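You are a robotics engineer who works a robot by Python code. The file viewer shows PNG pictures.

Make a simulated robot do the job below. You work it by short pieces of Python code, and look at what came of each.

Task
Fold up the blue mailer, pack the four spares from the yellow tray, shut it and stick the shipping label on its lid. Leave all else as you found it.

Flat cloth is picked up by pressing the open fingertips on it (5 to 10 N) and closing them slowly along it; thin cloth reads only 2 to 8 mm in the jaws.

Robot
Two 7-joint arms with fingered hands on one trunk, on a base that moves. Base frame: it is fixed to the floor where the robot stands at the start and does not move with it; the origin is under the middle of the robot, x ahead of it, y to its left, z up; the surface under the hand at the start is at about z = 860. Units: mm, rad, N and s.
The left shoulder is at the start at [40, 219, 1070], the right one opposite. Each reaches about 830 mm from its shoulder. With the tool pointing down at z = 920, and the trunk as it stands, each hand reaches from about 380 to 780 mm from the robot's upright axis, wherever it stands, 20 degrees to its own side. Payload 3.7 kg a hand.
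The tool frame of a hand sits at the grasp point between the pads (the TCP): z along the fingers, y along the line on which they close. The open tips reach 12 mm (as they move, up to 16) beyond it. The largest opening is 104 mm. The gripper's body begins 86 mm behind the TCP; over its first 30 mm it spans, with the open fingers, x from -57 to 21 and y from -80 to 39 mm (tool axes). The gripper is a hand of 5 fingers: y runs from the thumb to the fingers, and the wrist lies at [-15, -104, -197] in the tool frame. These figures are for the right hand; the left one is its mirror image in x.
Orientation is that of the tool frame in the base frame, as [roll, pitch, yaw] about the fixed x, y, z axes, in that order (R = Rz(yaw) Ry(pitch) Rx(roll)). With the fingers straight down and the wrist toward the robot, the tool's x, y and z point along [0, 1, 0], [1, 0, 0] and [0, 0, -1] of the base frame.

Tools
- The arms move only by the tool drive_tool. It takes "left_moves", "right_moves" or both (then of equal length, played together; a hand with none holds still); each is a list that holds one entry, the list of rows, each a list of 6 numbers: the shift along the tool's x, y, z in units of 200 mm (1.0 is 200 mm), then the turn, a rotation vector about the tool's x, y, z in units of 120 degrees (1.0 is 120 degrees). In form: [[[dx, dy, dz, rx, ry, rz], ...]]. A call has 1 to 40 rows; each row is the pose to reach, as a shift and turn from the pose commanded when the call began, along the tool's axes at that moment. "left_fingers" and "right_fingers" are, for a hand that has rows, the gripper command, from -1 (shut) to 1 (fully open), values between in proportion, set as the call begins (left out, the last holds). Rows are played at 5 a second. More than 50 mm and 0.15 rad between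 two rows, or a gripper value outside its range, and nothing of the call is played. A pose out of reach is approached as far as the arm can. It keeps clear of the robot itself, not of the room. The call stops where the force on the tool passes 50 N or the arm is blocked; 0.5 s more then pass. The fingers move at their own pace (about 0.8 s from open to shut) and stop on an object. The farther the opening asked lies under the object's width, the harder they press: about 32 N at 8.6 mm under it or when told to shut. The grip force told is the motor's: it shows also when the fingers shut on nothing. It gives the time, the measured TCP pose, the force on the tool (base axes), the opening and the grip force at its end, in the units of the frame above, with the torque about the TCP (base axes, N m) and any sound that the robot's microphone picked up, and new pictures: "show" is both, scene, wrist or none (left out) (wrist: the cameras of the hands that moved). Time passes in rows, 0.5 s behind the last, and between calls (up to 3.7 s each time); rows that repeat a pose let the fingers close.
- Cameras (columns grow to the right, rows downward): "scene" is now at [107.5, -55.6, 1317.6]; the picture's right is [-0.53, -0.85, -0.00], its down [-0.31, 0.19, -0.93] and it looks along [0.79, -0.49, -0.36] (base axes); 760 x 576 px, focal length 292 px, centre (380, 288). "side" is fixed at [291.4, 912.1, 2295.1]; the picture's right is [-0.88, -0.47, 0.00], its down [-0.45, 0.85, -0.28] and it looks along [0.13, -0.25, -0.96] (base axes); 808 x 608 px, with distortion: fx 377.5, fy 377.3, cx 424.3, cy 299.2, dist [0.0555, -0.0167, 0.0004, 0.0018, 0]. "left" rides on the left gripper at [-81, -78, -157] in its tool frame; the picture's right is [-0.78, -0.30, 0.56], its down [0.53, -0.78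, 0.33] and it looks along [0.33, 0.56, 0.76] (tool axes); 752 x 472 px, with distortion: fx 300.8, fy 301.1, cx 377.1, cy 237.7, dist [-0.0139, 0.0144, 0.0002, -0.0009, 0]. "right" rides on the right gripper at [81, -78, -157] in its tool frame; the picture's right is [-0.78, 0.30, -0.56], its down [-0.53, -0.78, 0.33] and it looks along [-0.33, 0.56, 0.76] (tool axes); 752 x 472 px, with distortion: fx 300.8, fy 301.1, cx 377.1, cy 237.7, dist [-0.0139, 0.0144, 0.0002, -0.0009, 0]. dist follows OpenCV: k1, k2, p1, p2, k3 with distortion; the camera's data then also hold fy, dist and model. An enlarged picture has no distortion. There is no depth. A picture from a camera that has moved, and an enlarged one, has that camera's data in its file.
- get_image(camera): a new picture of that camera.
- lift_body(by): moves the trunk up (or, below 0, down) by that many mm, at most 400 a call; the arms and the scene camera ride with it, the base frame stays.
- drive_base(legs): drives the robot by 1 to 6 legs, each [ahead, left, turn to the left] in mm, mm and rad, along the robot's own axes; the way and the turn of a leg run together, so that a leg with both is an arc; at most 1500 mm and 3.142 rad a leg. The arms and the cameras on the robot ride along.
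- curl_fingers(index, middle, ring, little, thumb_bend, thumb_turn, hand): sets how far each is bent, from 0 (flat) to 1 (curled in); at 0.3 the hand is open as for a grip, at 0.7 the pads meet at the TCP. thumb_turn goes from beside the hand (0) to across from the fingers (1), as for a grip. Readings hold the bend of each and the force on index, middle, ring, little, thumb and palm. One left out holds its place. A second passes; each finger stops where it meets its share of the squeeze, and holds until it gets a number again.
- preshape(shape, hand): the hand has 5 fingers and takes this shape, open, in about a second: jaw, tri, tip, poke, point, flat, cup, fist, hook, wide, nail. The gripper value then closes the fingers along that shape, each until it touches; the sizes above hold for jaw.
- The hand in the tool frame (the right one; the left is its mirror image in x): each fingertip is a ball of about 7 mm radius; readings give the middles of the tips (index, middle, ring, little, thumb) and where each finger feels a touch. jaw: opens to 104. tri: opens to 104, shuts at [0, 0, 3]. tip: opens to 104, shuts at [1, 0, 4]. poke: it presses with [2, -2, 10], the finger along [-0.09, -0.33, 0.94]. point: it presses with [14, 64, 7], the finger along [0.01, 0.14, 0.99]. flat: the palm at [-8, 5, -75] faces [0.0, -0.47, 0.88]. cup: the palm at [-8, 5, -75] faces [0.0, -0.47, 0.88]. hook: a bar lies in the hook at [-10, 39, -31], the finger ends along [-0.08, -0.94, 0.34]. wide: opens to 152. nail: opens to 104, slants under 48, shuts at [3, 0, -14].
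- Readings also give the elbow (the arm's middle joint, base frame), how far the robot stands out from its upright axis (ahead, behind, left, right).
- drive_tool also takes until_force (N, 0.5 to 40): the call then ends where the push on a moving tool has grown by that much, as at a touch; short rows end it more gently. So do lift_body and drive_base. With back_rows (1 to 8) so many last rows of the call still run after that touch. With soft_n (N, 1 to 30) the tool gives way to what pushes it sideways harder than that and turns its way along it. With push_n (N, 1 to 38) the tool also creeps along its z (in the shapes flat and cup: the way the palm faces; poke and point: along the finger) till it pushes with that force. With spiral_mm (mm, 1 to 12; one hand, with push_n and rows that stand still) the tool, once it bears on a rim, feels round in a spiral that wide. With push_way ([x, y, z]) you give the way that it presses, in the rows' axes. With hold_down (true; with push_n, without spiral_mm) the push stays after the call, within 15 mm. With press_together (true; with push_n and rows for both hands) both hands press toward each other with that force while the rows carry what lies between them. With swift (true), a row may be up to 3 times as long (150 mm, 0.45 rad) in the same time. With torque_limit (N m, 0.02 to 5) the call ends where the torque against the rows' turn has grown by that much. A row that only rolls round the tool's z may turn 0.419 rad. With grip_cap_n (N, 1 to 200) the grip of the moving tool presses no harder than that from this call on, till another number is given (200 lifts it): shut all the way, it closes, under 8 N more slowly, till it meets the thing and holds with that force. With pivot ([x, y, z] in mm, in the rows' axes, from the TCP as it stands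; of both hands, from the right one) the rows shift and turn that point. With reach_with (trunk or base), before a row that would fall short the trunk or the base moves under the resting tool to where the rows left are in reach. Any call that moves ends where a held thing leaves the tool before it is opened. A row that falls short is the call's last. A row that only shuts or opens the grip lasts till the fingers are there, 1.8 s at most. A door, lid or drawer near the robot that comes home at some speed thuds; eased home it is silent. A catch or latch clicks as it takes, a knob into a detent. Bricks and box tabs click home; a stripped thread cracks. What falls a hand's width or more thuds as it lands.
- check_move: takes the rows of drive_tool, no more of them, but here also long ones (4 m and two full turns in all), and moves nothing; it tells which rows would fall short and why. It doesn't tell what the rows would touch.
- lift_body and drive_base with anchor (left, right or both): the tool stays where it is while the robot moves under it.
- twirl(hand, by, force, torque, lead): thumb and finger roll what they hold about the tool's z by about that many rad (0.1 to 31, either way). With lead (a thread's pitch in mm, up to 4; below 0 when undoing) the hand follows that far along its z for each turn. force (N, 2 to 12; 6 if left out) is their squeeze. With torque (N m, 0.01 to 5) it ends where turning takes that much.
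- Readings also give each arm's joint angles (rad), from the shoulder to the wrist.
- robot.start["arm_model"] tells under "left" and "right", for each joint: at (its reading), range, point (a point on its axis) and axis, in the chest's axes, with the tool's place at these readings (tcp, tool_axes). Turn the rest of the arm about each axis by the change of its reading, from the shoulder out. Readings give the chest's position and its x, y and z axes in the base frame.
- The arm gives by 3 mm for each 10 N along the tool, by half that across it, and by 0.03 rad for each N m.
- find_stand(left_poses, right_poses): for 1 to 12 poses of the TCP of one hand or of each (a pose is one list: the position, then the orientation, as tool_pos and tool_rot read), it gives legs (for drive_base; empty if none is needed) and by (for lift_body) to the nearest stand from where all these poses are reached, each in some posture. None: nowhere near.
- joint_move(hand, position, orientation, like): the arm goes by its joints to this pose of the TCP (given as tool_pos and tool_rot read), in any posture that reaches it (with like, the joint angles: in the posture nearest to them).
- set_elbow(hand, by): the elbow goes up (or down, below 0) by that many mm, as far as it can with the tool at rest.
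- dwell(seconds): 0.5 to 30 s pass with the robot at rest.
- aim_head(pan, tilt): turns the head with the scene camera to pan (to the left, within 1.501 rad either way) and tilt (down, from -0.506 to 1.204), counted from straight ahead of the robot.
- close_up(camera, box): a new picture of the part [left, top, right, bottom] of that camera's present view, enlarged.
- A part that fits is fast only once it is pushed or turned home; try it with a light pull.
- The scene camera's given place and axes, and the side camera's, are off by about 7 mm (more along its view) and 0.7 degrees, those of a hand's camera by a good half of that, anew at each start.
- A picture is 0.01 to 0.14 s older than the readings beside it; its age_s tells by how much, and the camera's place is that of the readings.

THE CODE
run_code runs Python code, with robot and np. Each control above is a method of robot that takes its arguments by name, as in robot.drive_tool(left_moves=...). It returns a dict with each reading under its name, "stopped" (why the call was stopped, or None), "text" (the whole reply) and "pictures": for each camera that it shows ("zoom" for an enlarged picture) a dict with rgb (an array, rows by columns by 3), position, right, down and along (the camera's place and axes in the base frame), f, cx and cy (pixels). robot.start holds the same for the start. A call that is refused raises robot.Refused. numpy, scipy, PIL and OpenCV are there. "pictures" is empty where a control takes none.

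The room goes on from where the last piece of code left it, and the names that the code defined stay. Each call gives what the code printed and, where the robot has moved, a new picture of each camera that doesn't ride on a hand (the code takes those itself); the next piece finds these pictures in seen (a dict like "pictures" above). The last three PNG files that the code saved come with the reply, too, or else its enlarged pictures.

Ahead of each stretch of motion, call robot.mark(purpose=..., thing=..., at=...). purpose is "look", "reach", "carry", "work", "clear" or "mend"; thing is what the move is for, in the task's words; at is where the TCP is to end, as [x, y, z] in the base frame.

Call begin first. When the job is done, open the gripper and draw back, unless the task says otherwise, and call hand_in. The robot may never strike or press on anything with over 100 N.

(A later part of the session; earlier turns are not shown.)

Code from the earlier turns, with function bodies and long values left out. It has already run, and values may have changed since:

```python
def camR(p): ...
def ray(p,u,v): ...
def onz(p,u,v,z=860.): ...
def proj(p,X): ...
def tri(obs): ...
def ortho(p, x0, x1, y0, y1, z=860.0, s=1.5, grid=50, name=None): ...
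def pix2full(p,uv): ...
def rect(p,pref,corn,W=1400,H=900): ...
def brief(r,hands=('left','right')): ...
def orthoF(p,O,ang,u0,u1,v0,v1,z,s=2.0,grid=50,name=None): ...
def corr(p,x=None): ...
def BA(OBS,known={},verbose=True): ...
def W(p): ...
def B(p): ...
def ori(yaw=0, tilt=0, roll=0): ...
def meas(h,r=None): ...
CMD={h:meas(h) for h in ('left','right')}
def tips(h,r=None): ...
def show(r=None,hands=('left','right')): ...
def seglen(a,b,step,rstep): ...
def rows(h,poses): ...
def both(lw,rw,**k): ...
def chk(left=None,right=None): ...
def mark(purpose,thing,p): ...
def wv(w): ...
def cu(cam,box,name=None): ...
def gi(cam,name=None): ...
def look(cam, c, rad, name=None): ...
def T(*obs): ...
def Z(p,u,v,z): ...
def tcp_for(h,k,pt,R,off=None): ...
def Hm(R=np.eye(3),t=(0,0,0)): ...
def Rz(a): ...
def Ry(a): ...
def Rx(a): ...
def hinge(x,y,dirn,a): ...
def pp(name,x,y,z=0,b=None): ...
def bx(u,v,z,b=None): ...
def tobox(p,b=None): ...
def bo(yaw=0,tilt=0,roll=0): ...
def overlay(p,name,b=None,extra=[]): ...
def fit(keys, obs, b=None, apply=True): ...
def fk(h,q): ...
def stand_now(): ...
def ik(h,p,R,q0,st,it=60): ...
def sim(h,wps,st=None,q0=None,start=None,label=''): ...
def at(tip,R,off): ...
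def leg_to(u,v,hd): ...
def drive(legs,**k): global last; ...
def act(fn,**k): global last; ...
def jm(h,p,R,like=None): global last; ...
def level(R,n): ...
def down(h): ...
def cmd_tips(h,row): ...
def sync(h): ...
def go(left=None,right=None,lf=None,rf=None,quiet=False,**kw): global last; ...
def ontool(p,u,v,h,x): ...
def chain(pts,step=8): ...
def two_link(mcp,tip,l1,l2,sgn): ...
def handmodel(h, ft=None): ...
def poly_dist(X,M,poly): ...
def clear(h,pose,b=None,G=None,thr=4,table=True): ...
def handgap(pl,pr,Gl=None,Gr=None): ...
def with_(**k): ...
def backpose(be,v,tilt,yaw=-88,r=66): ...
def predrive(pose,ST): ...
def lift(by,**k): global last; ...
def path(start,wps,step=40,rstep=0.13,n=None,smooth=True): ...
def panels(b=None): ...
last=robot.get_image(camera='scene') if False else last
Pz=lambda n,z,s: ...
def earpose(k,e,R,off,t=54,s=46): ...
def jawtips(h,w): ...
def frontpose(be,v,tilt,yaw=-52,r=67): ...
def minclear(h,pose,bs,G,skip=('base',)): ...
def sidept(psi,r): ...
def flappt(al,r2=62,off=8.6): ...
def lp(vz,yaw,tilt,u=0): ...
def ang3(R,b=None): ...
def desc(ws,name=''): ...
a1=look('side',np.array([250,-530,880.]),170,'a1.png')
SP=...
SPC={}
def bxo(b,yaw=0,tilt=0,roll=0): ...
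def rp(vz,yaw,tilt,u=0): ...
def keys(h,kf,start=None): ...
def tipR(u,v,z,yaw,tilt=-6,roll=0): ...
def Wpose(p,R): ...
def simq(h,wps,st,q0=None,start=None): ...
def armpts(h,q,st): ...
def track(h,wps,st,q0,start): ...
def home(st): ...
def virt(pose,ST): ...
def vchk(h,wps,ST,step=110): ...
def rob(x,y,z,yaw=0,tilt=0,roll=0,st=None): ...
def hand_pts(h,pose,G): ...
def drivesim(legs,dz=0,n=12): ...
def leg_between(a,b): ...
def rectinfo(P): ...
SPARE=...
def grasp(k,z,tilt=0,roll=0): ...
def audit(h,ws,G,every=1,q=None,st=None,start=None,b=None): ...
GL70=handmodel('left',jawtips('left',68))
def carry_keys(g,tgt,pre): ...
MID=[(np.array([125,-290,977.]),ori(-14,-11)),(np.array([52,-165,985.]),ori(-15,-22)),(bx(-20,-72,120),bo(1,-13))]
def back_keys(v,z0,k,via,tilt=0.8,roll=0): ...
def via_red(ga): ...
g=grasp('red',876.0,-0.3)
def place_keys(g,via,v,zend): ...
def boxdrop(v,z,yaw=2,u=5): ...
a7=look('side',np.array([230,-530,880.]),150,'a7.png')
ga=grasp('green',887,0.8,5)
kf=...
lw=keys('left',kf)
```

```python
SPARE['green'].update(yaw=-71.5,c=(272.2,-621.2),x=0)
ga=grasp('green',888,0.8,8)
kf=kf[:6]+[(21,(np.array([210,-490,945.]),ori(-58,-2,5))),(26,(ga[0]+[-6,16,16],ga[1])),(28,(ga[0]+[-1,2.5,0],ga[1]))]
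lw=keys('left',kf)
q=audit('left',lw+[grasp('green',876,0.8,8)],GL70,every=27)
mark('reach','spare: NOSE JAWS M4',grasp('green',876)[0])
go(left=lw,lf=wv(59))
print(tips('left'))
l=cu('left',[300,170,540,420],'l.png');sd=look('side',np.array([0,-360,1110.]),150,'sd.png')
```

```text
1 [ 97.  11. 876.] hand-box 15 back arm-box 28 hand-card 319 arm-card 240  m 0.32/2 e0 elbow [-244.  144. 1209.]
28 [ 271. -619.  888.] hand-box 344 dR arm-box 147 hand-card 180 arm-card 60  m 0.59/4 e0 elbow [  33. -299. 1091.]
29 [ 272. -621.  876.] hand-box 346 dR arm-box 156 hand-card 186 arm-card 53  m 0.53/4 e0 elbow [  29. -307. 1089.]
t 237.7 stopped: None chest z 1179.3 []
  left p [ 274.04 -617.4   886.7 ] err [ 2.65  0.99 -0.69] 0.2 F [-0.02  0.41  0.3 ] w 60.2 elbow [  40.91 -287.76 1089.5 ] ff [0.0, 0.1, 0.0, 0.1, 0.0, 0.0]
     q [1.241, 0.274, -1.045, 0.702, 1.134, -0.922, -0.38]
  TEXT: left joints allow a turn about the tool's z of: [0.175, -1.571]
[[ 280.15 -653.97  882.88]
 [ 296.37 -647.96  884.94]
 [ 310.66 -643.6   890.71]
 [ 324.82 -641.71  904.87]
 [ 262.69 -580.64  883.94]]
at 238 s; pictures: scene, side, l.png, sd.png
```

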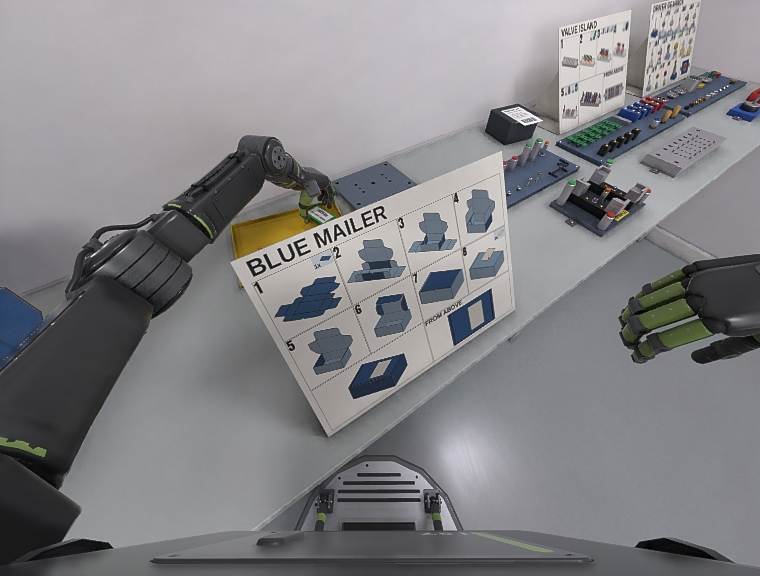

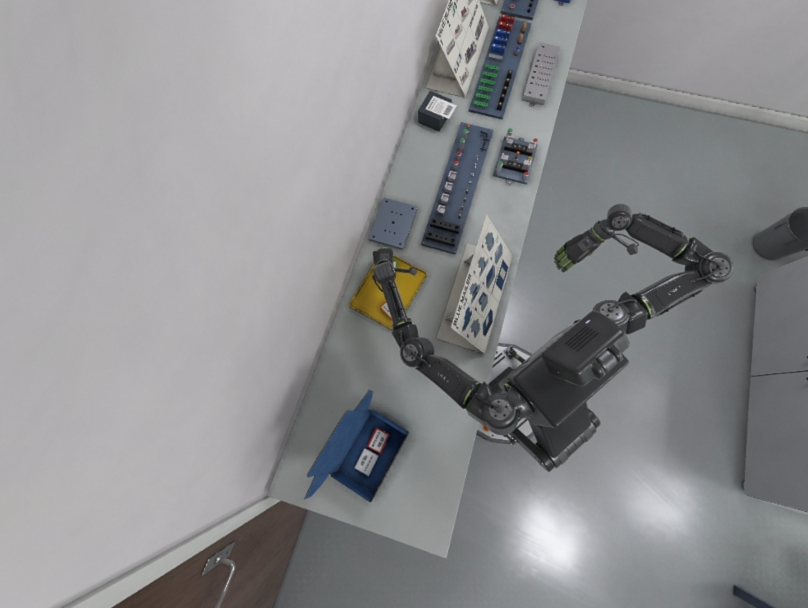

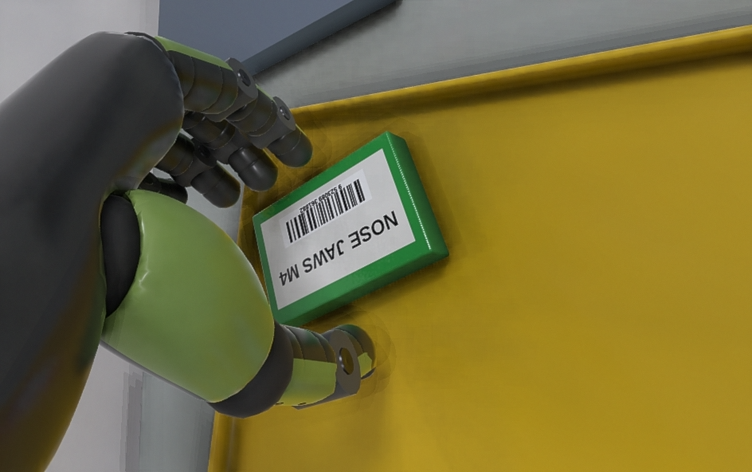

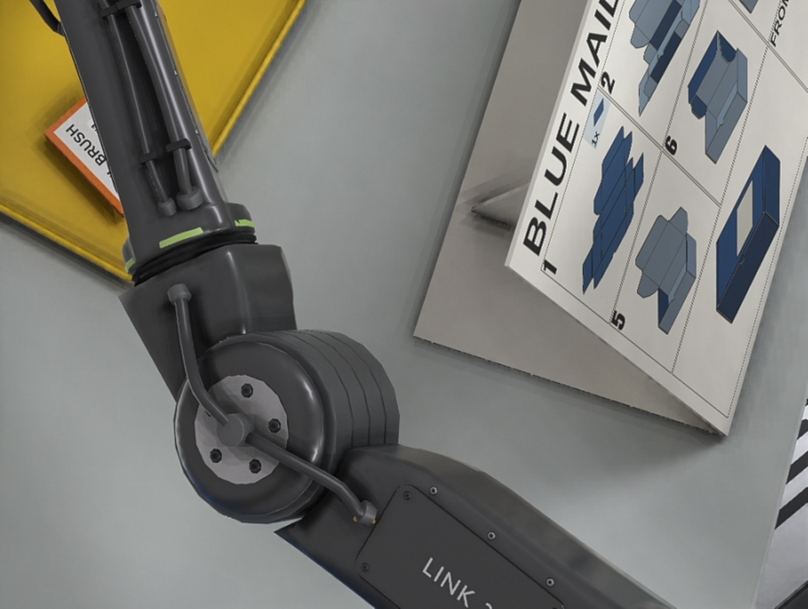

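```python
print([Z(l,*c,874) for c in [(388,131),(436,253),(253,217)]],SPC['green'])
pc,Rc=CMD['left']
tg=pc+[-1.0,-4.2,0]
go(left=[(tg+[0,0,-3],Rc),(tg+[0,0,-8],Rc),(tg+[0,0,-11.2],Rc)]);print(tips('left'))
go(left=[CMD['left']]*5,lf=-1,grip_cap_n=15)
print(last['left_fingertips'],last['left_touch'],last['left_gripper_force'])
l=cu('left',[300,170,540,420],'l.png');sd=look('side',bx(0,0,40),200,'sd.png')
```

```text
[array([ 245.02, -651.15,  874.  ]), array([ 233.94, -606.27,  874.  ]), array([ 314.26, -635.69,  874.  ])] [[ 301.34 -591.65  872.42]
 [ 311.35 -635.06  872.2 ]
 [ 244.   -651.    872.69]
 [ 233.59 -607.86  872.1 ]]
t 238.8 stopped: None chest z 1179.3 []
  left p [ 270.6  -620.15  877.7 ] err [0.27 2.31 1.3 ] 0.2 F [-0.8   0.07 -0.2 ] w 60.2 elbow [  38.27 -294.05 1083.3 ] ff [0.0, 0.0, 0.0, 0.0, 0.0, 0.0]
     q [1.23, 0.255, -1.045, 0.677, 1.129, -0.902, -0.387]
  TEXT: left joints allow a turn about the tool's z of: [0.175, -1.396]
[[ 276.72 -656.73  873.88]
 [ 292.93 -650.72  875.94]
 [ 307.22 -646.36  881.71]
 [ 321.38 -644.46  895.87]
 [ 259.25 -583.39  874.94]]
t 240.5 stopped: None chest z 1179.3 []
  left p [ 269.82 -620.5   877.8 ] err [-0.72  1.47  1.12] 0.1 F [-1.09  0.64  1.6 ] w 37.7 elbow [  38.27 -294.05 1083.3 ] ff [8.4, 4.8, 3.0, 0.1, 14.6, 0.0]
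     q [1.23, 0.255, -1.044, 0.677, 1.129, -0.901, -0.389]
  TEXT: left joints allow a turn about the tool's z of: [0.175, -1.396]
[[-6.3, 25.2, 4.1], [10.7, 25.9, 4.3], [28.3, 23.1, -0.9], [41.8, 21.2, -12.0], [-0.8, -28.5, 3.1]] [[-6.3, 21.2, 4.2], [12.5, 20.6, 3.5], [27.1, 22.1, 6.7], None, [-1.5, -24.0, 3.5]] 15.6
at 241 s; pictures: scene, side, l.png, sd.png
```

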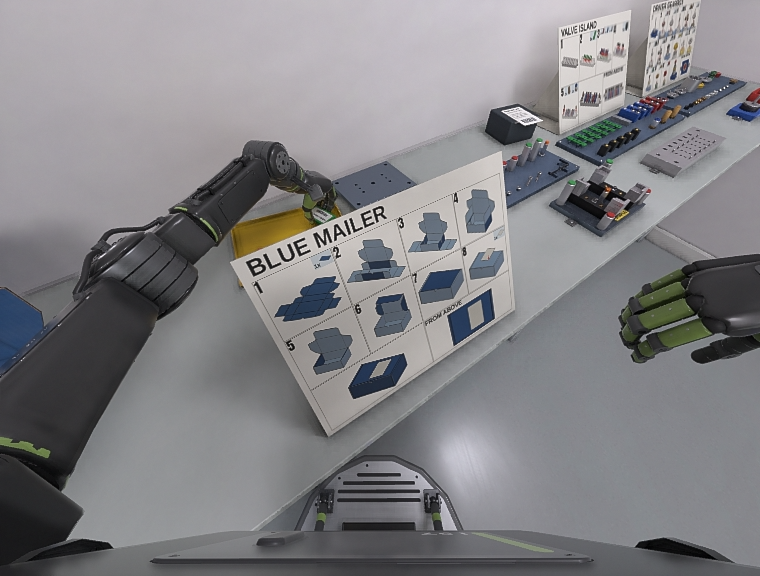

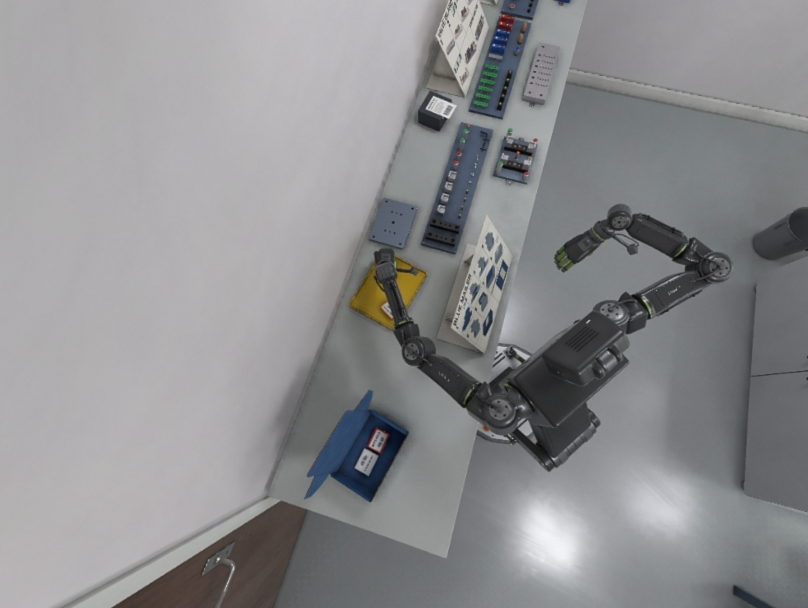

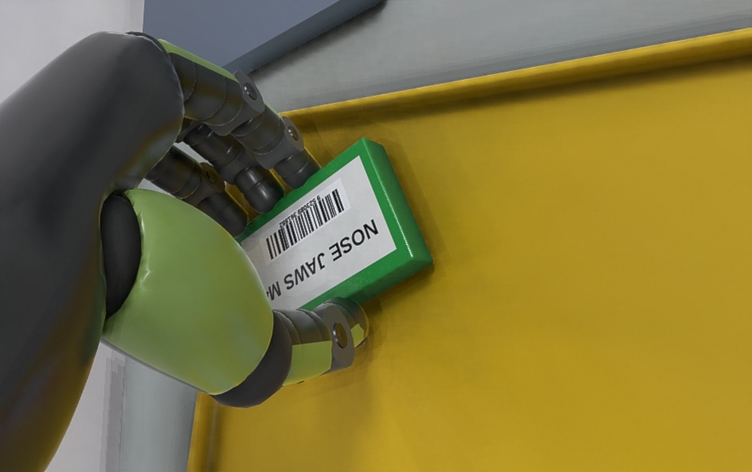

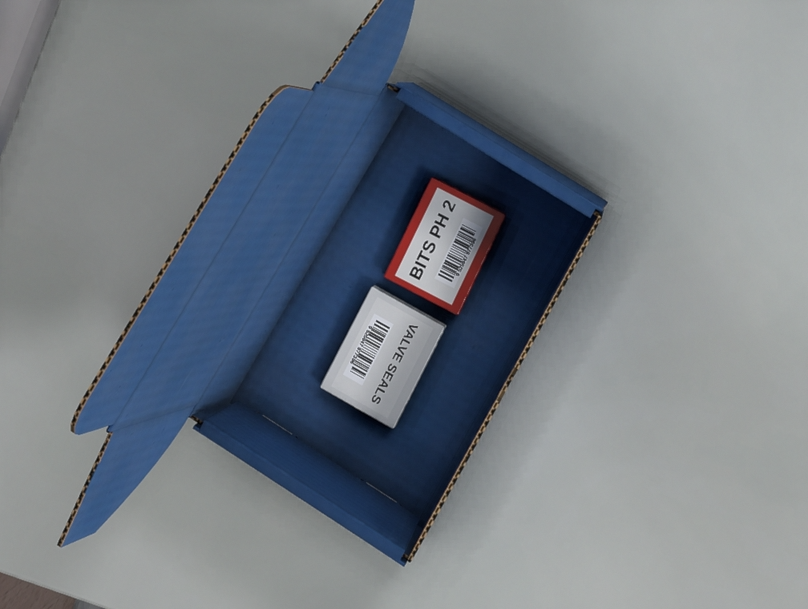

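```python
PW=np.array([tobox(Z(sd,*c,876)) for c in [(320,386),(373,285),(446,324),(393,428)]]);PR=np.array([tobox(Z(sd,*c,876)) for c in [(385,276),(432,178),(505,215),(458,313)]])
print(rectinfo(PW),'|',rectinfo(PR))
cw=PW.mean(0);cr=PR.mean(0)
g=CMD['left']
def gdrop(z): return (bx(cw[0]+1.5,cw[1]-3,z),bo(2,0.8,8))
kf=[(2,(g[0]+[-3,6,26],g[1])),(7,(np.array([210,-490,947.]),ori(-58,-2,6))),(13,(np.array([122,-300,977.]),ori(-28,-11,3))),(17,MID[1]),(21,MID[2]),(24,(bx(0,22,107),bo(2,-1,6))),(26,gdrop(65)),(28,gdrop(37))]
lw=keys('left',kf)
G_=handmodel('left');print(min(minclear('left',w_,[panels()],G_) for w_ in lw))
t_=robot.check_move(left_moves=rows('left',lw))['text'];print(t_[:120])
if t_.startswith('every'):
    mark('carry','spare: NOSE JAWS M4',gdrop(28)[0])
    go(left=lw)
    l=cu('left',[260,170,540,420],'l.png')
```

```text
[ 1.6 35.9 13.2]  70.7 @-87.8  55.2 @-177.1 | [  1.6 -42.8  13.2]  68.4 @-86.0  54.9 @-175.6
(21.2, 'front')
every row is in reach
left fingertips at the last pose, as now bent (base frame): [[420.0, 1159.0, 895.0], [420.0, 1177.
t 247.2 stopped: None chest z 1178.9 []
  left p [114.25  92.79 900.8 ] err [-0.08  0.65  0.88] 0.3 F [-0.22 -0.06 -0.6 ] w 37.5 elbow [-252.5   139.84 1225.2 ] ff [8.3, 5.3, 2.0, 0.0, 14.8, 0.0]
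     q [1.318, 2.295, -1.796, 1.93, 1.304, -0.483, 0.195]
  TEXT: left joints allow a turn about the tool's z of: [0.0, -2.618]
at 247 s; pictures: scene, side, l.png
```

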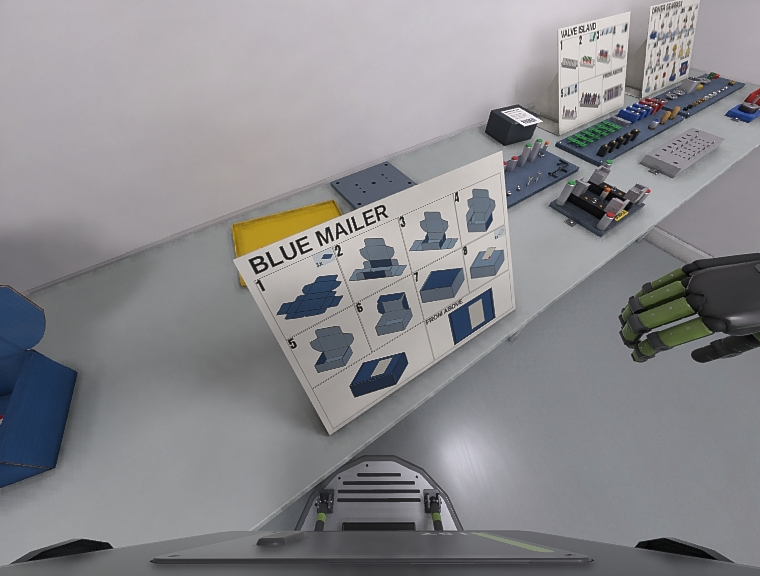

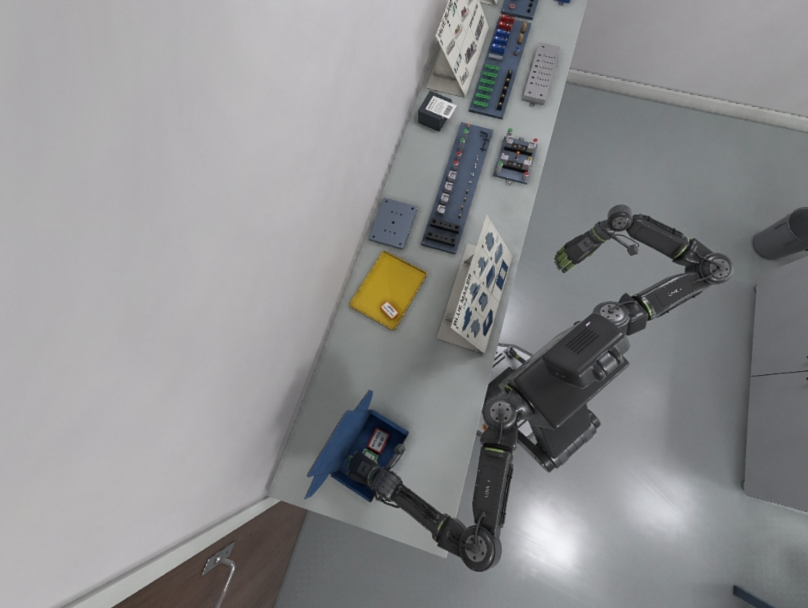

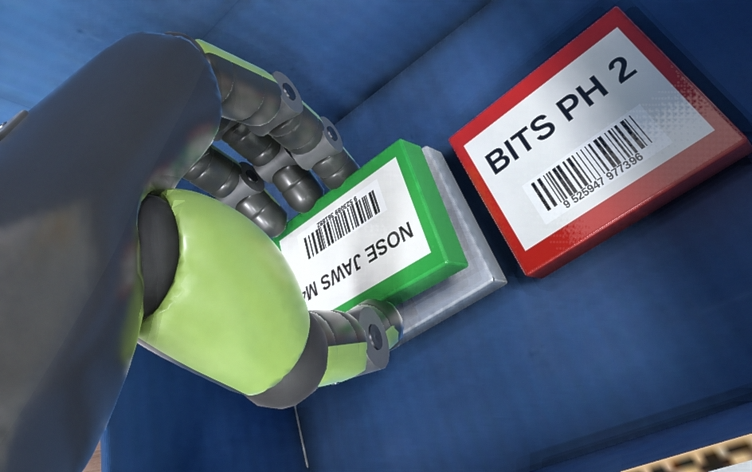

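```python
go(left=[gdrop(z_) for z_ in(34,31.5,29.5,28,26.5,25,23.5,22)],until_force=1.5)
print(tobox(meas('left')[0]),tobox(CMD['left'][0]))
zr=tobox(meas('left')[0])[2]+0.7
ga=grasp('orange',876.2,0,0)
kf=[(1,gdrop(zr)),(3,gdrop(68)),(5,(bx(0,22,107),bo(2,-1,5))),(8,MID[2]),(12,(MID[1][0],ori(-17,-22))),(16,(np.array([108,-280,975.]),ori(-42,-11))),(21,(np.array([165,-385,945.]),ori(-80,-3))),(26,(ga[0]+[-4,7,24],ori(-114))),(28,(ga[0]+[0,0,8],ga[1])),(30,ga)]
lw=keys('left',kf)
audit('left',lw,handmodel('left',jawtips('left',58)),every=2);chk(lw)
```

```text
t 249.3 stopped: stopped in row 8 (left hand): the force on the tool changed by as much as was asked; the commanded pose now lies on the row's line, as far along as the tool got chest z 1178.9 []
  left p [114.5   92.03 887.1 ] err [ 0.12 -0.82 -0.86] 0.3 F [-1.    0.11 -0.5 ] w 37.2 elbow [-248.98  142.98 1220.  ] ff [8.1, 5.4, 3.1, 0.0, 15.0, 0.1]
     q [1.333, 2.276, -1.84, 1.918, 1.251, -0.459, 0.236]
  TEXT: left joints allow a turn about the tool's z of: [0.0, -2.618] | stopped in row 8 (left hand): the force on the tool changed by as much as was asked; the commanded pose now lies on the row's line, as far along as the tool got
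[ 3.13 32.24 24.3 ] [ 2.82 33.01 25.16]
 1 [115.  93. 888.] hand-box 18 front arm-box 39 hand-card 380 arm-card 240  m 0.30/2 e0 elbow [-251.  143. 1217.]
 3 [115.  93. 931.] hand-box 23 lid arm-box 82 hand-card 377 arm-card 240  m 0.25/2 e0 elbow [-263.  139. 1236.]
 5 [109.  83. 970.] hand-box 28 lid arm-box 108 hand-card 372 arm-card 240  m 0.21/2 e0 elbow [-271.  136. 1248.]
 7 [ 81.  31. 981.] hand-box 40 lid arm-box 103 hand-card 328 arm-card 240  m 0.22/2 e0 elbow [-261.  133. 1265.]
 9 [ 62. -42. 984.] hand-box 19 r1R arm-box 86 hand-card 260 arm-card 240  m 0.30/4 e0 elbow [-223.  129. 1275.]
11 [  53. -127.  985.] hand-box 23 dR arm-box 82 hand-card 177 arm-card 238  m 0.21/4 e0 elbow [-149.  120. 1257.]
13 [  58. -197.  984.] hand-box 38 dR arm-box 85 hand-card 117 arm-card 175  m 0.20/4 e0 elbow [ -79.   97. 1211.]
15 [  92. -255.  979.] hand-box 87 dR arm-box 87 hand-card 87 arm-card 146  m 0.28/4 e0 elbow [ -36.   67. 1169.]
17 [ 121. -304.  971.] hand-box 116 dR arm-box 78 hand-card 76 arm-card 136  m 0.41/4 e0 elbow [  -8.   34. 1137.]
19 [ 145. -350.  959.] hand-box 123 dR arm-box 49 hand-card 82 arm-card 143  m 0.58/4 e0 elbow [  13.   -1. 1111.]
21 [ 165. -385.  945.] hand-box 129 dR arm-box 18 hand-card 104 arm-card 163  m 0.78/4 e0 elbow [  28.  -36. 1092.]
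23 [ 181. -410.  928.] hand-box 148 dR arm-box -1 hand-card 139 arm-card 192  m 0.74/6 e0 elbow [  40.  -75. 1078.]
25 [ 194. -430.  909.] hand-box 164 dR arm-box 0 hand-card 177 arm-card 196  m 0.64/6 e0 elbow [  49. -119. 1071.]
27 [ 200. -440.  891.] hand-box 166 dR arm-box 15 hand-card 201 arm-card 178  m 0.57/6 e0 elbow [  52. -150. 1069.]
29 [ 201. -443.  879.] hand-box 168 dR arm-box 20 hand-card 209 arm-card 173  m 0.56/6 e0 elbow [  52. -158. 1066.]
30 [ 201. -443.  876.] hand-box 168 dR arm-box 20 hand-card 210 arm-card 173  m 0.56/6 e0 elbow [  51. -159. 1065.]
every row is in reach
left fingertips at the last pose, as now bent (base frame): [[577.0, 637.0, 872.0], [592.0, 631.0, 873.0], [609.0, 629.0, 876.0], [623.0, 626.0, 888.0], [598.0, 686.0, 873.0]]
at 249 s; pictures: scene, side
```

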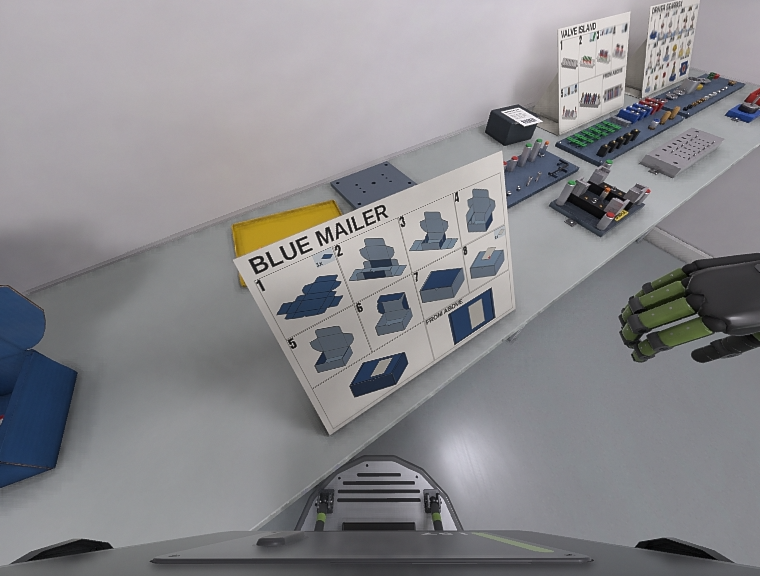

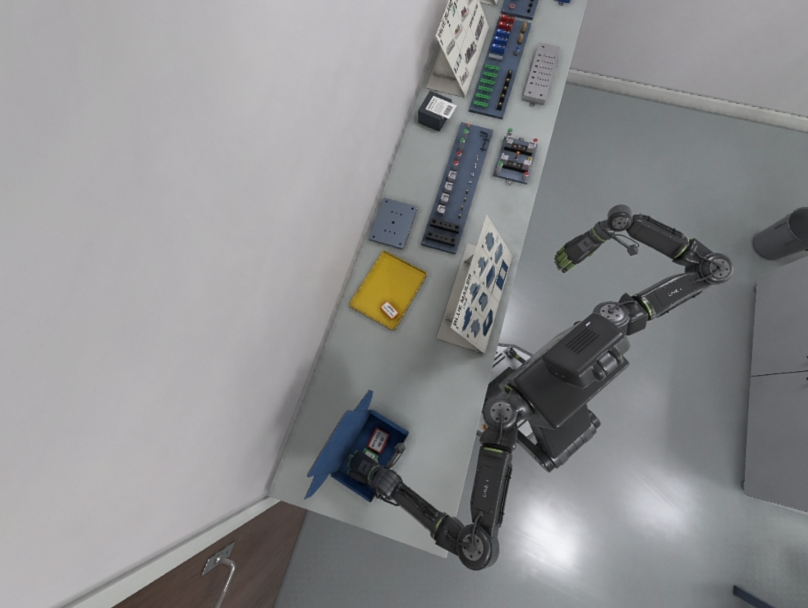

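```python
SPARE['orange'].update(yaw=-115)
ga=grasp('orange',876.2,0,4)
kf=[(1,gdrop(zr)),(3,gdrop(68)),(5,(bx(0,22,107),bo(2,-1,5))),(8,MID[2]),(12,(MID[1][0],ori(-17,-22))),(16,(np.array([118,-305,975.]),ori(-32,-11))),(21,(np.array([175,-460,945.]),ori(-68,-3,3))),(26,(ga[0]+[-3,-24,32],ori(-104,0,5))),(28,(ga[0]+[0,-2,12],ga[1])),(30,ga)]
lw=keys('left',kf)
audit('left',lw,handmodel('left',jawtips('left',58)),every=2);chk(lw)
```

```text
1 [115.  93. 888.] hand-box 18 front arm-box 39 hand-card 380 arm-card 240  m 0.30/2 e0 elbow [-251.  143. 1217.]
 3 [115.  93. 931.] hand-box 23 lid arm-box 82 hand-card 377 arm-card 240  m 0.25/2 e0 elbow [-263.  139. 1236.]
 5 [109.  83. 970.] hand-box 28 lid arm-box 108 hand-card 372 arm-card 240  m 0.21/2 e0 elbow [-271.  136. 1248.]
 7 [ 81.  31. 981.] hand-box 40 lid arm-box 103 hand-card 328 arm-card 240  m 0.22/2 e0 elbow [-261.  133. 1265.]
 9 [ 62. -41. 984.] hand-box 19 r1R arm-box 86 hand-card 261 arm-card 240  m 0.30/4 e0 elbow [-224.  129. 1275.]
11 [  53. -125.  985.] hand-box 24 dR arm-box 82 hand-card 179 arm-card 240  m 0.21/4 e0 elbow [-151.  120. 1258.]
13 [  60. -202.  984.] hand-box 40 dR arm-box 86 hand-card 113 arm-card 172  m 0.21/4 e0 elbow [ -74.   93. 1206.]
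15 [ 100. -272.  979.] hand-box 98 dR arm-box 95 hand-card 74 arm-card 133  m 0.30/4 e0 elbow [ -17.   46. 1148.]
17 [ 132. -342.  971.] hand-box 152 dR arm-box 65 hand-card 55 arm-card 110  m 0.44/4 e0 elbow [  18.  -10. 1108.]
19 [ 157. -419.  959.] hand-box 190 dR arm-box 33 hand-card 59 arm-card 104  m 0.62/6 e0 elbow [  41.  -73. 1083.]
21 [ 175. -460.  945.] hand-box 204 dR arm-box 26 hand-card 77 arm-card 124  m 0.75/6 e0 elbow [  47. -104. 1075.]
23 [ 187. -465.  931.] hand-box 195 dR arm-box 18 hand-card 101 arm-card 152  m 0.81/6 e0 elbow [  48. -110. 1072.]
25 [ 195. -467.  917.] hand-box 194 dR arm-box 14 hand-card 134 arm-card 172  m 0.79/6 e0 elbow [  48. -124. 1067.]
27 [ 200. -457.  898.] hand-box 183 dR arm-box 12 hand-card 174 arm-card 186  m 0.70/6 e0 elbow [  49. -135. 1064.]
29 [ 201. -444.  881.] hand-box 166 dR arm-box 9 hand-card 194 arm-card 186  m 0.67/6 e0 elbow [  47. -135. 1060.]
30 [ 201. -443.  876.] hand-box 166 dR arm-box 9 hand-card 196 arm-card 186  m 0.68/6 e0 elbow [  46. -135. 1058.]
every row is in reach
left fingertips at the last pose, as now bent (base frame): [[578.0, 635.0, 872.0], [595.0, 630.0, 874.0], [611.0, 630.0, 878.0], [625.0, 628.0, 891.0], [596.0, 686.0, 873.0]]
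at 249 s; pictures: scene, side
```

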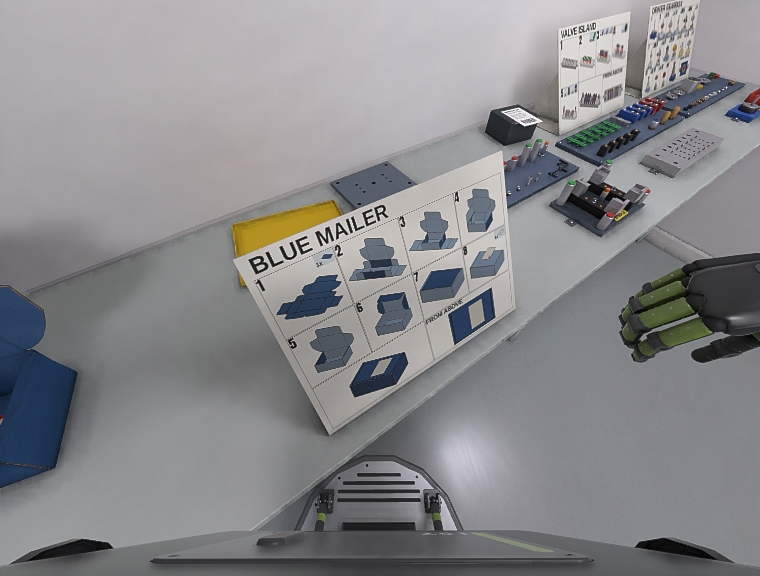

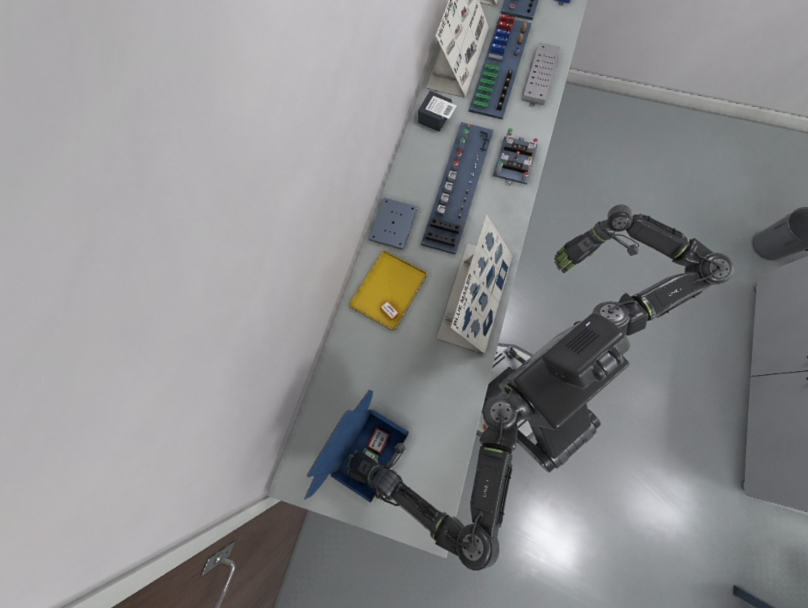

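```python
SPARE['orange'].update(yaw=-119,x=5)
ga=grasp('orange',876.2,0,-2)
kf=kf[:6]+[(21,(np.array([178,-465,945.]),ori(-68,-3,-2))),(26,(ga[0]+[-2,-26,32],ori(-106,0,-3))),(28,(ga[0]+[0,-2,12],ga[1])),(30,ga)]
lw=keys('left',kf)
audit('left',lw[19:],handmodel('left',jawtips('left',58)),every=2,q=np.array([1.08,.65,-1.13,1.42,.96,-1.0,.35]))
t_=robot.check_move(left_moves=rows('left',lw))['text'];print(t_[:120])
if t_.startswith('every'):
    mark('reach','spare: RAIL BRUSH',ga[0])
    go(left=lw,lf=wv(57));print(tips('left'))
    l=cu('left',[300,170,540,420],'l.png');sd=look('side',bx(0,-60,40),260,'sd.png')
```

```text
1 [ 170. -453.  952.] hand-box 200 dR arm-box 30 hand-card 82 arm-card 129  m 0.79/6 e0 elbow [  52.  -91. 1102.]
 3 [ 184. -467.  938.] hand-box 197 dR arm-box 20 hand-card 106 arm-card 157  m 0.86/6 e0 elbow [  54. -106. 1094.]
 5 [ 195. -469.  924.] hand-box 201 dR arm-box 16 hand-card 139 arm-card 180  m 0.81/6 e0 elbow [  56. -128. 1088.]
 7 [ 201. -470.  908.] hand-box 208 dR arm-box 25 hand-card 175 arm-card 173  m 0.68/6 e0 elbow [  58. -159. 1085.]
 9 [ 203. -446.  888.] hand-box 174 dR arm-box 24 hand-card 210 arm-card 169  m 0.56/6 e0 elbow [  58. -166. 1082.]
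11 [ 203. -444.  876.] hand-box 173 dR arm-box 23 hand-card 214 arm-card 169  m 0.57/6 e0 elbow [  56. -165. 1077.]
every row is in reach
left fingertips at the last pose, as now bent (base frame): [[578.0, 636.0, 872.0], [594.0, 630.0,
t 256.3 stopped: None chest z 1178.7 []
  left p [ 203.12 -445.39  877.  ] err [-0.33 -1.3   1.02] 0.2 F [ 1.98 -0.31  1.6 ] w 57.2 elbow [  52.25 -170.8  1061.4 ] ff [1.0, 1.2, 0.0, 0.1, 0.1, 0.0]
     q [1.061, 0.628, -0.853, 0.976, 1.644, -1.492, -1.283]
  TEXT: left joints allow a turn about the tool's z of: [0.524, -3.84]
[[ 180.06 -473.79  872.89]
 [ 195.15 -481.54  874.07]
 [ 209.3  -489.58  875.67]
 [ 222.59 -499.3   887.27]
 [ 220.36 -413.56  874.25]]
at 256 s; pictures: scene, side, l.png, sd.png
```

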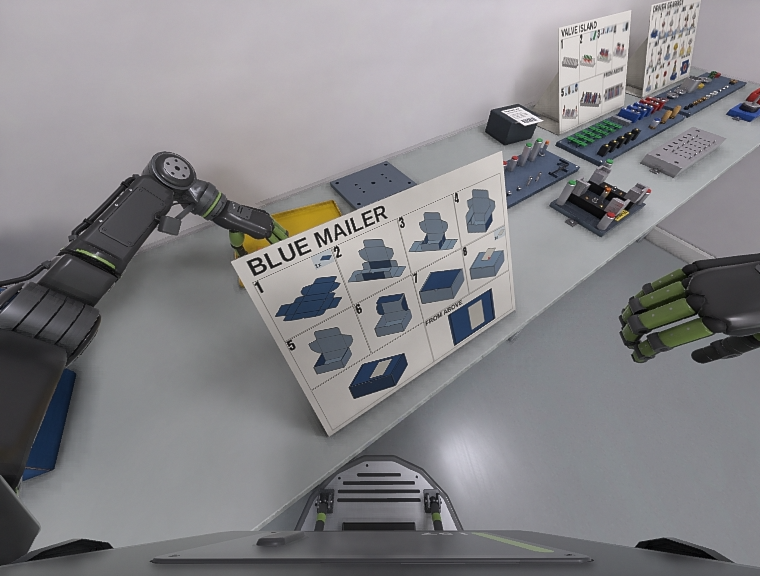

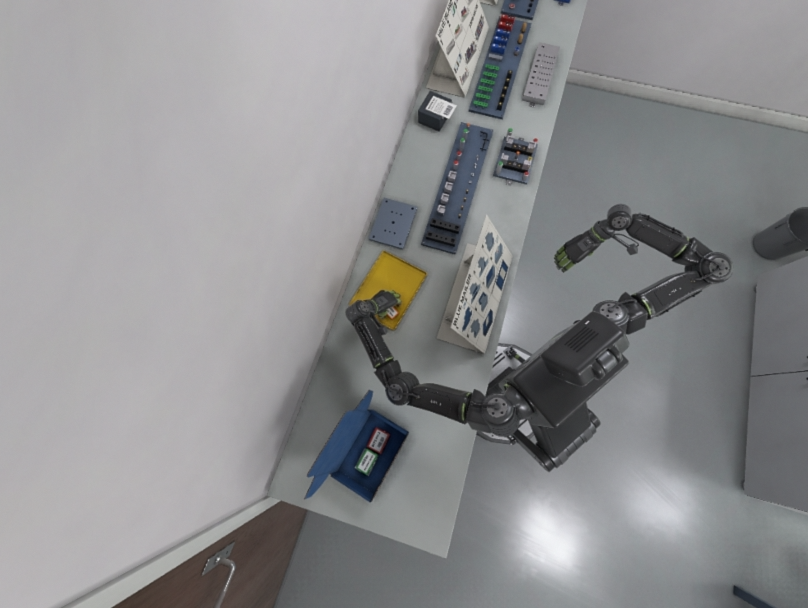

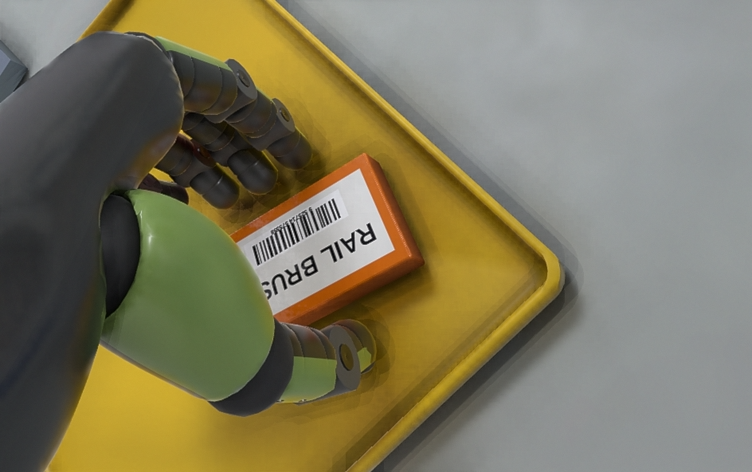

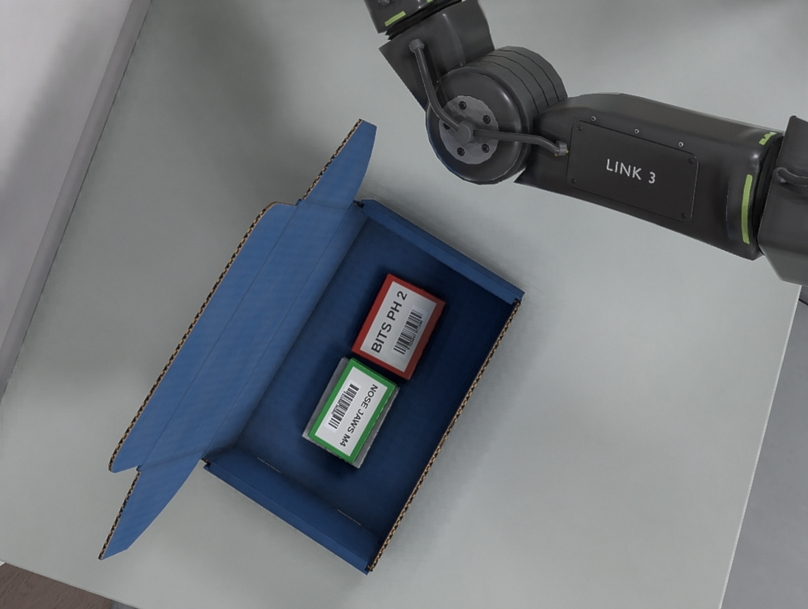

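```python
pc,Rc=CMD['left']
go(left=[(pc+[0,0,0.8],Rc)]*5,lf=-1,grip_cap_n=15)
print(last['left_fingertips'],last['left_touch'],last['left_gripper_force'])
ff=last['left_finger forces']
g=CMD['left'];yo=(last['left_fingertips'][0][1]+last['left_fingertips'][4][1])/2
def odrop(z): return (bx(cr[0]-yo,cr[1]-5,z),bo(3,0,-2))
kf=[(2,(g[0]+[0,-4,18],g[1])),(4,(g[0]+[-2,-26,36],ori(-106,0,-3))),(9,(np.array([178,-465,947.]),ori(-68,-3,-2))),(14,(np.array([118,-305,977.]),ori(-32,-11))),(18,(MID[1][0],ori(-17,-22))),(22,(bx(-18,-78,122),bo(1,-13))),(24,(bx(-2,-52,107),bo(2,-4))),(26,odrop(65)),(28,odrop(34))]
lw=keys('left',kf)
G_=handmodel('left');print(min(minclear('left',w_,[panels()],G_) for w_ in lw))
t_=robot.check_move(left_moves=rows('left',lw))['text'];print(t_[:120])
if t_.startswith('every') and ff[4]>9 and sum(ff[:3])>9:
    mark('carry','spare: RAIL BRUSH',odrop(25)[0])
    go(left=lw)
    l=cu('left',[260,170,540,420],'l.png')
```

```text
t 258.4 stopped: None chest z 1178.3 []
  left p [ 201.66 -445.08  875.9 ] err [-1.89 -1.54 -1.02] 0.2 F [ 0.35 -0.79  2.7 ] w 32.8 elbow [  54.22 -165.79 1062.2 ] ff [10.3, 4.2, 2.1, 0.0, 14.9, 0.0]
     q [1.072, 0.646, -0.887, 0.991, 1.67, -1.478, -1.274]
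  TEXT: left joints allow a turn about the tool's z of: [0.524, -4.014]
[[-6.2, 23.0, 4.6], [11.4, 23.4, 3.8], [28.2, 23.9, -0.4], [42.5, 19.1, -11.5], [-1.8, -27.0, 3.5]] [[-6.6, 19.0, 5.8], [10.1, 17.8, 4.1], [28.6, 18.2, 0.3], None, [-0.9, -22.7, 3.0]] 14.9
(22.4, 'front')
every row is in reach
left fingertips at the last pose, as now bent (base frame): [[417.0, 1079.0, 893.0], [416.0, 1096.
t 264.5 stopped: None chest z 1177.7 []
  left p [ 95.73  15.65 896.  ] err [-1.35  1.43 -0.9 ] 0.2 F [ 0.29 -0.06  0.3 ] w 32.3 elbow [-247.74  136.69 1236.2 ] ff [9.0, 3.6, 2.1, 0.0, 14.8, 0.0]
     q [1.243, 2.272, -1.782, 2.084, 1.262, -0.445, 0.452]
  TEXT: left joints allow a turn about the tool's z of: [0.0, -2.443]
at 264 s; pictures: scene, side, l.png
```

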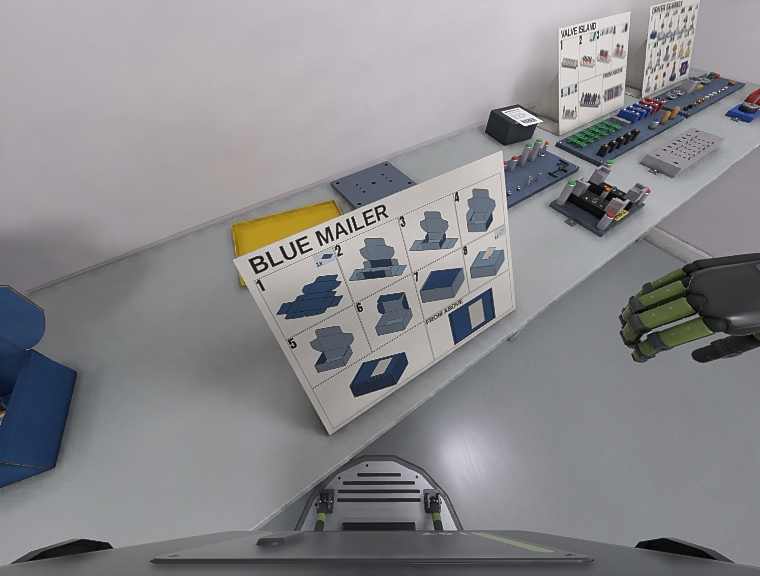

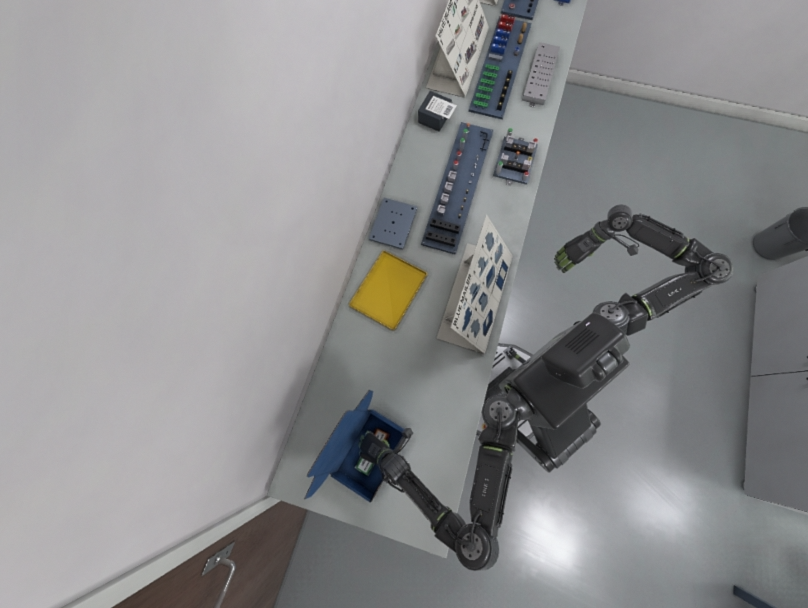

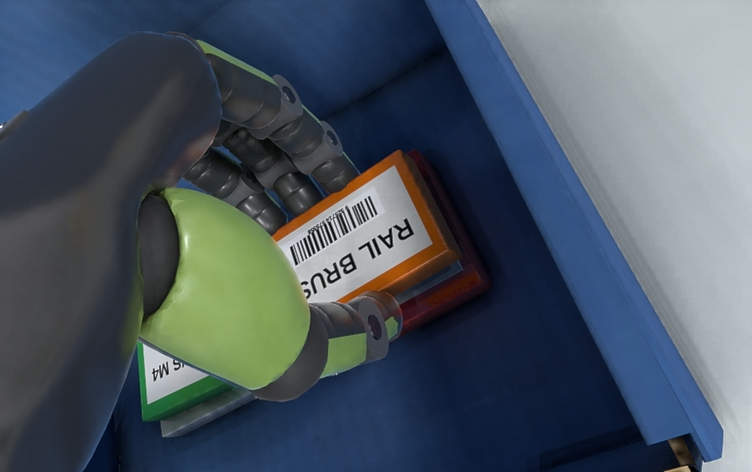

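```python
go(left=[odrop(z_) for z_ in(31,28.5,27,25.5,24,22.5,21)],until_force=1.5)
print(tobox(meas('left')[0]),tobox(CMD['left'][0]))
z1=cu('scene',[355,285,430,345],'z1.png')
```

```text
t 266.3 stopped: stopped in row 7 (left hand): the force on the tool changed by as much as was asked; the commanded pose now lies on the row's line, as far along as the tool got chest z 1177.7 []
  left p [ 94.59  15.58 886.5 ] err [-2.42  2.38 -1.44] 0.2 F [ 0.61 -0.03  1.3 ] w 31.7 elbow [-240.    138.54 1230.2 ] ff [8.6, 4.2, 2.5, 0.1, 14.7, 0.1]
     q [1.257, 2.26, -1.817, 2.077, 1.218, -0.429, 0.482]
  TEXT: left joints allow a turn about the tool's z of: [0.0, -2.443] | stopped in row 7 (left hand): the force on the tool changed by as much as was asked; the commanded pose now lies on the row's line, as far along as the tool got
[  0.74 -46.72  23.7 ] [  3.63 -48.5   25.14]
at 266 s; pictures: scene, side, z1.png
```

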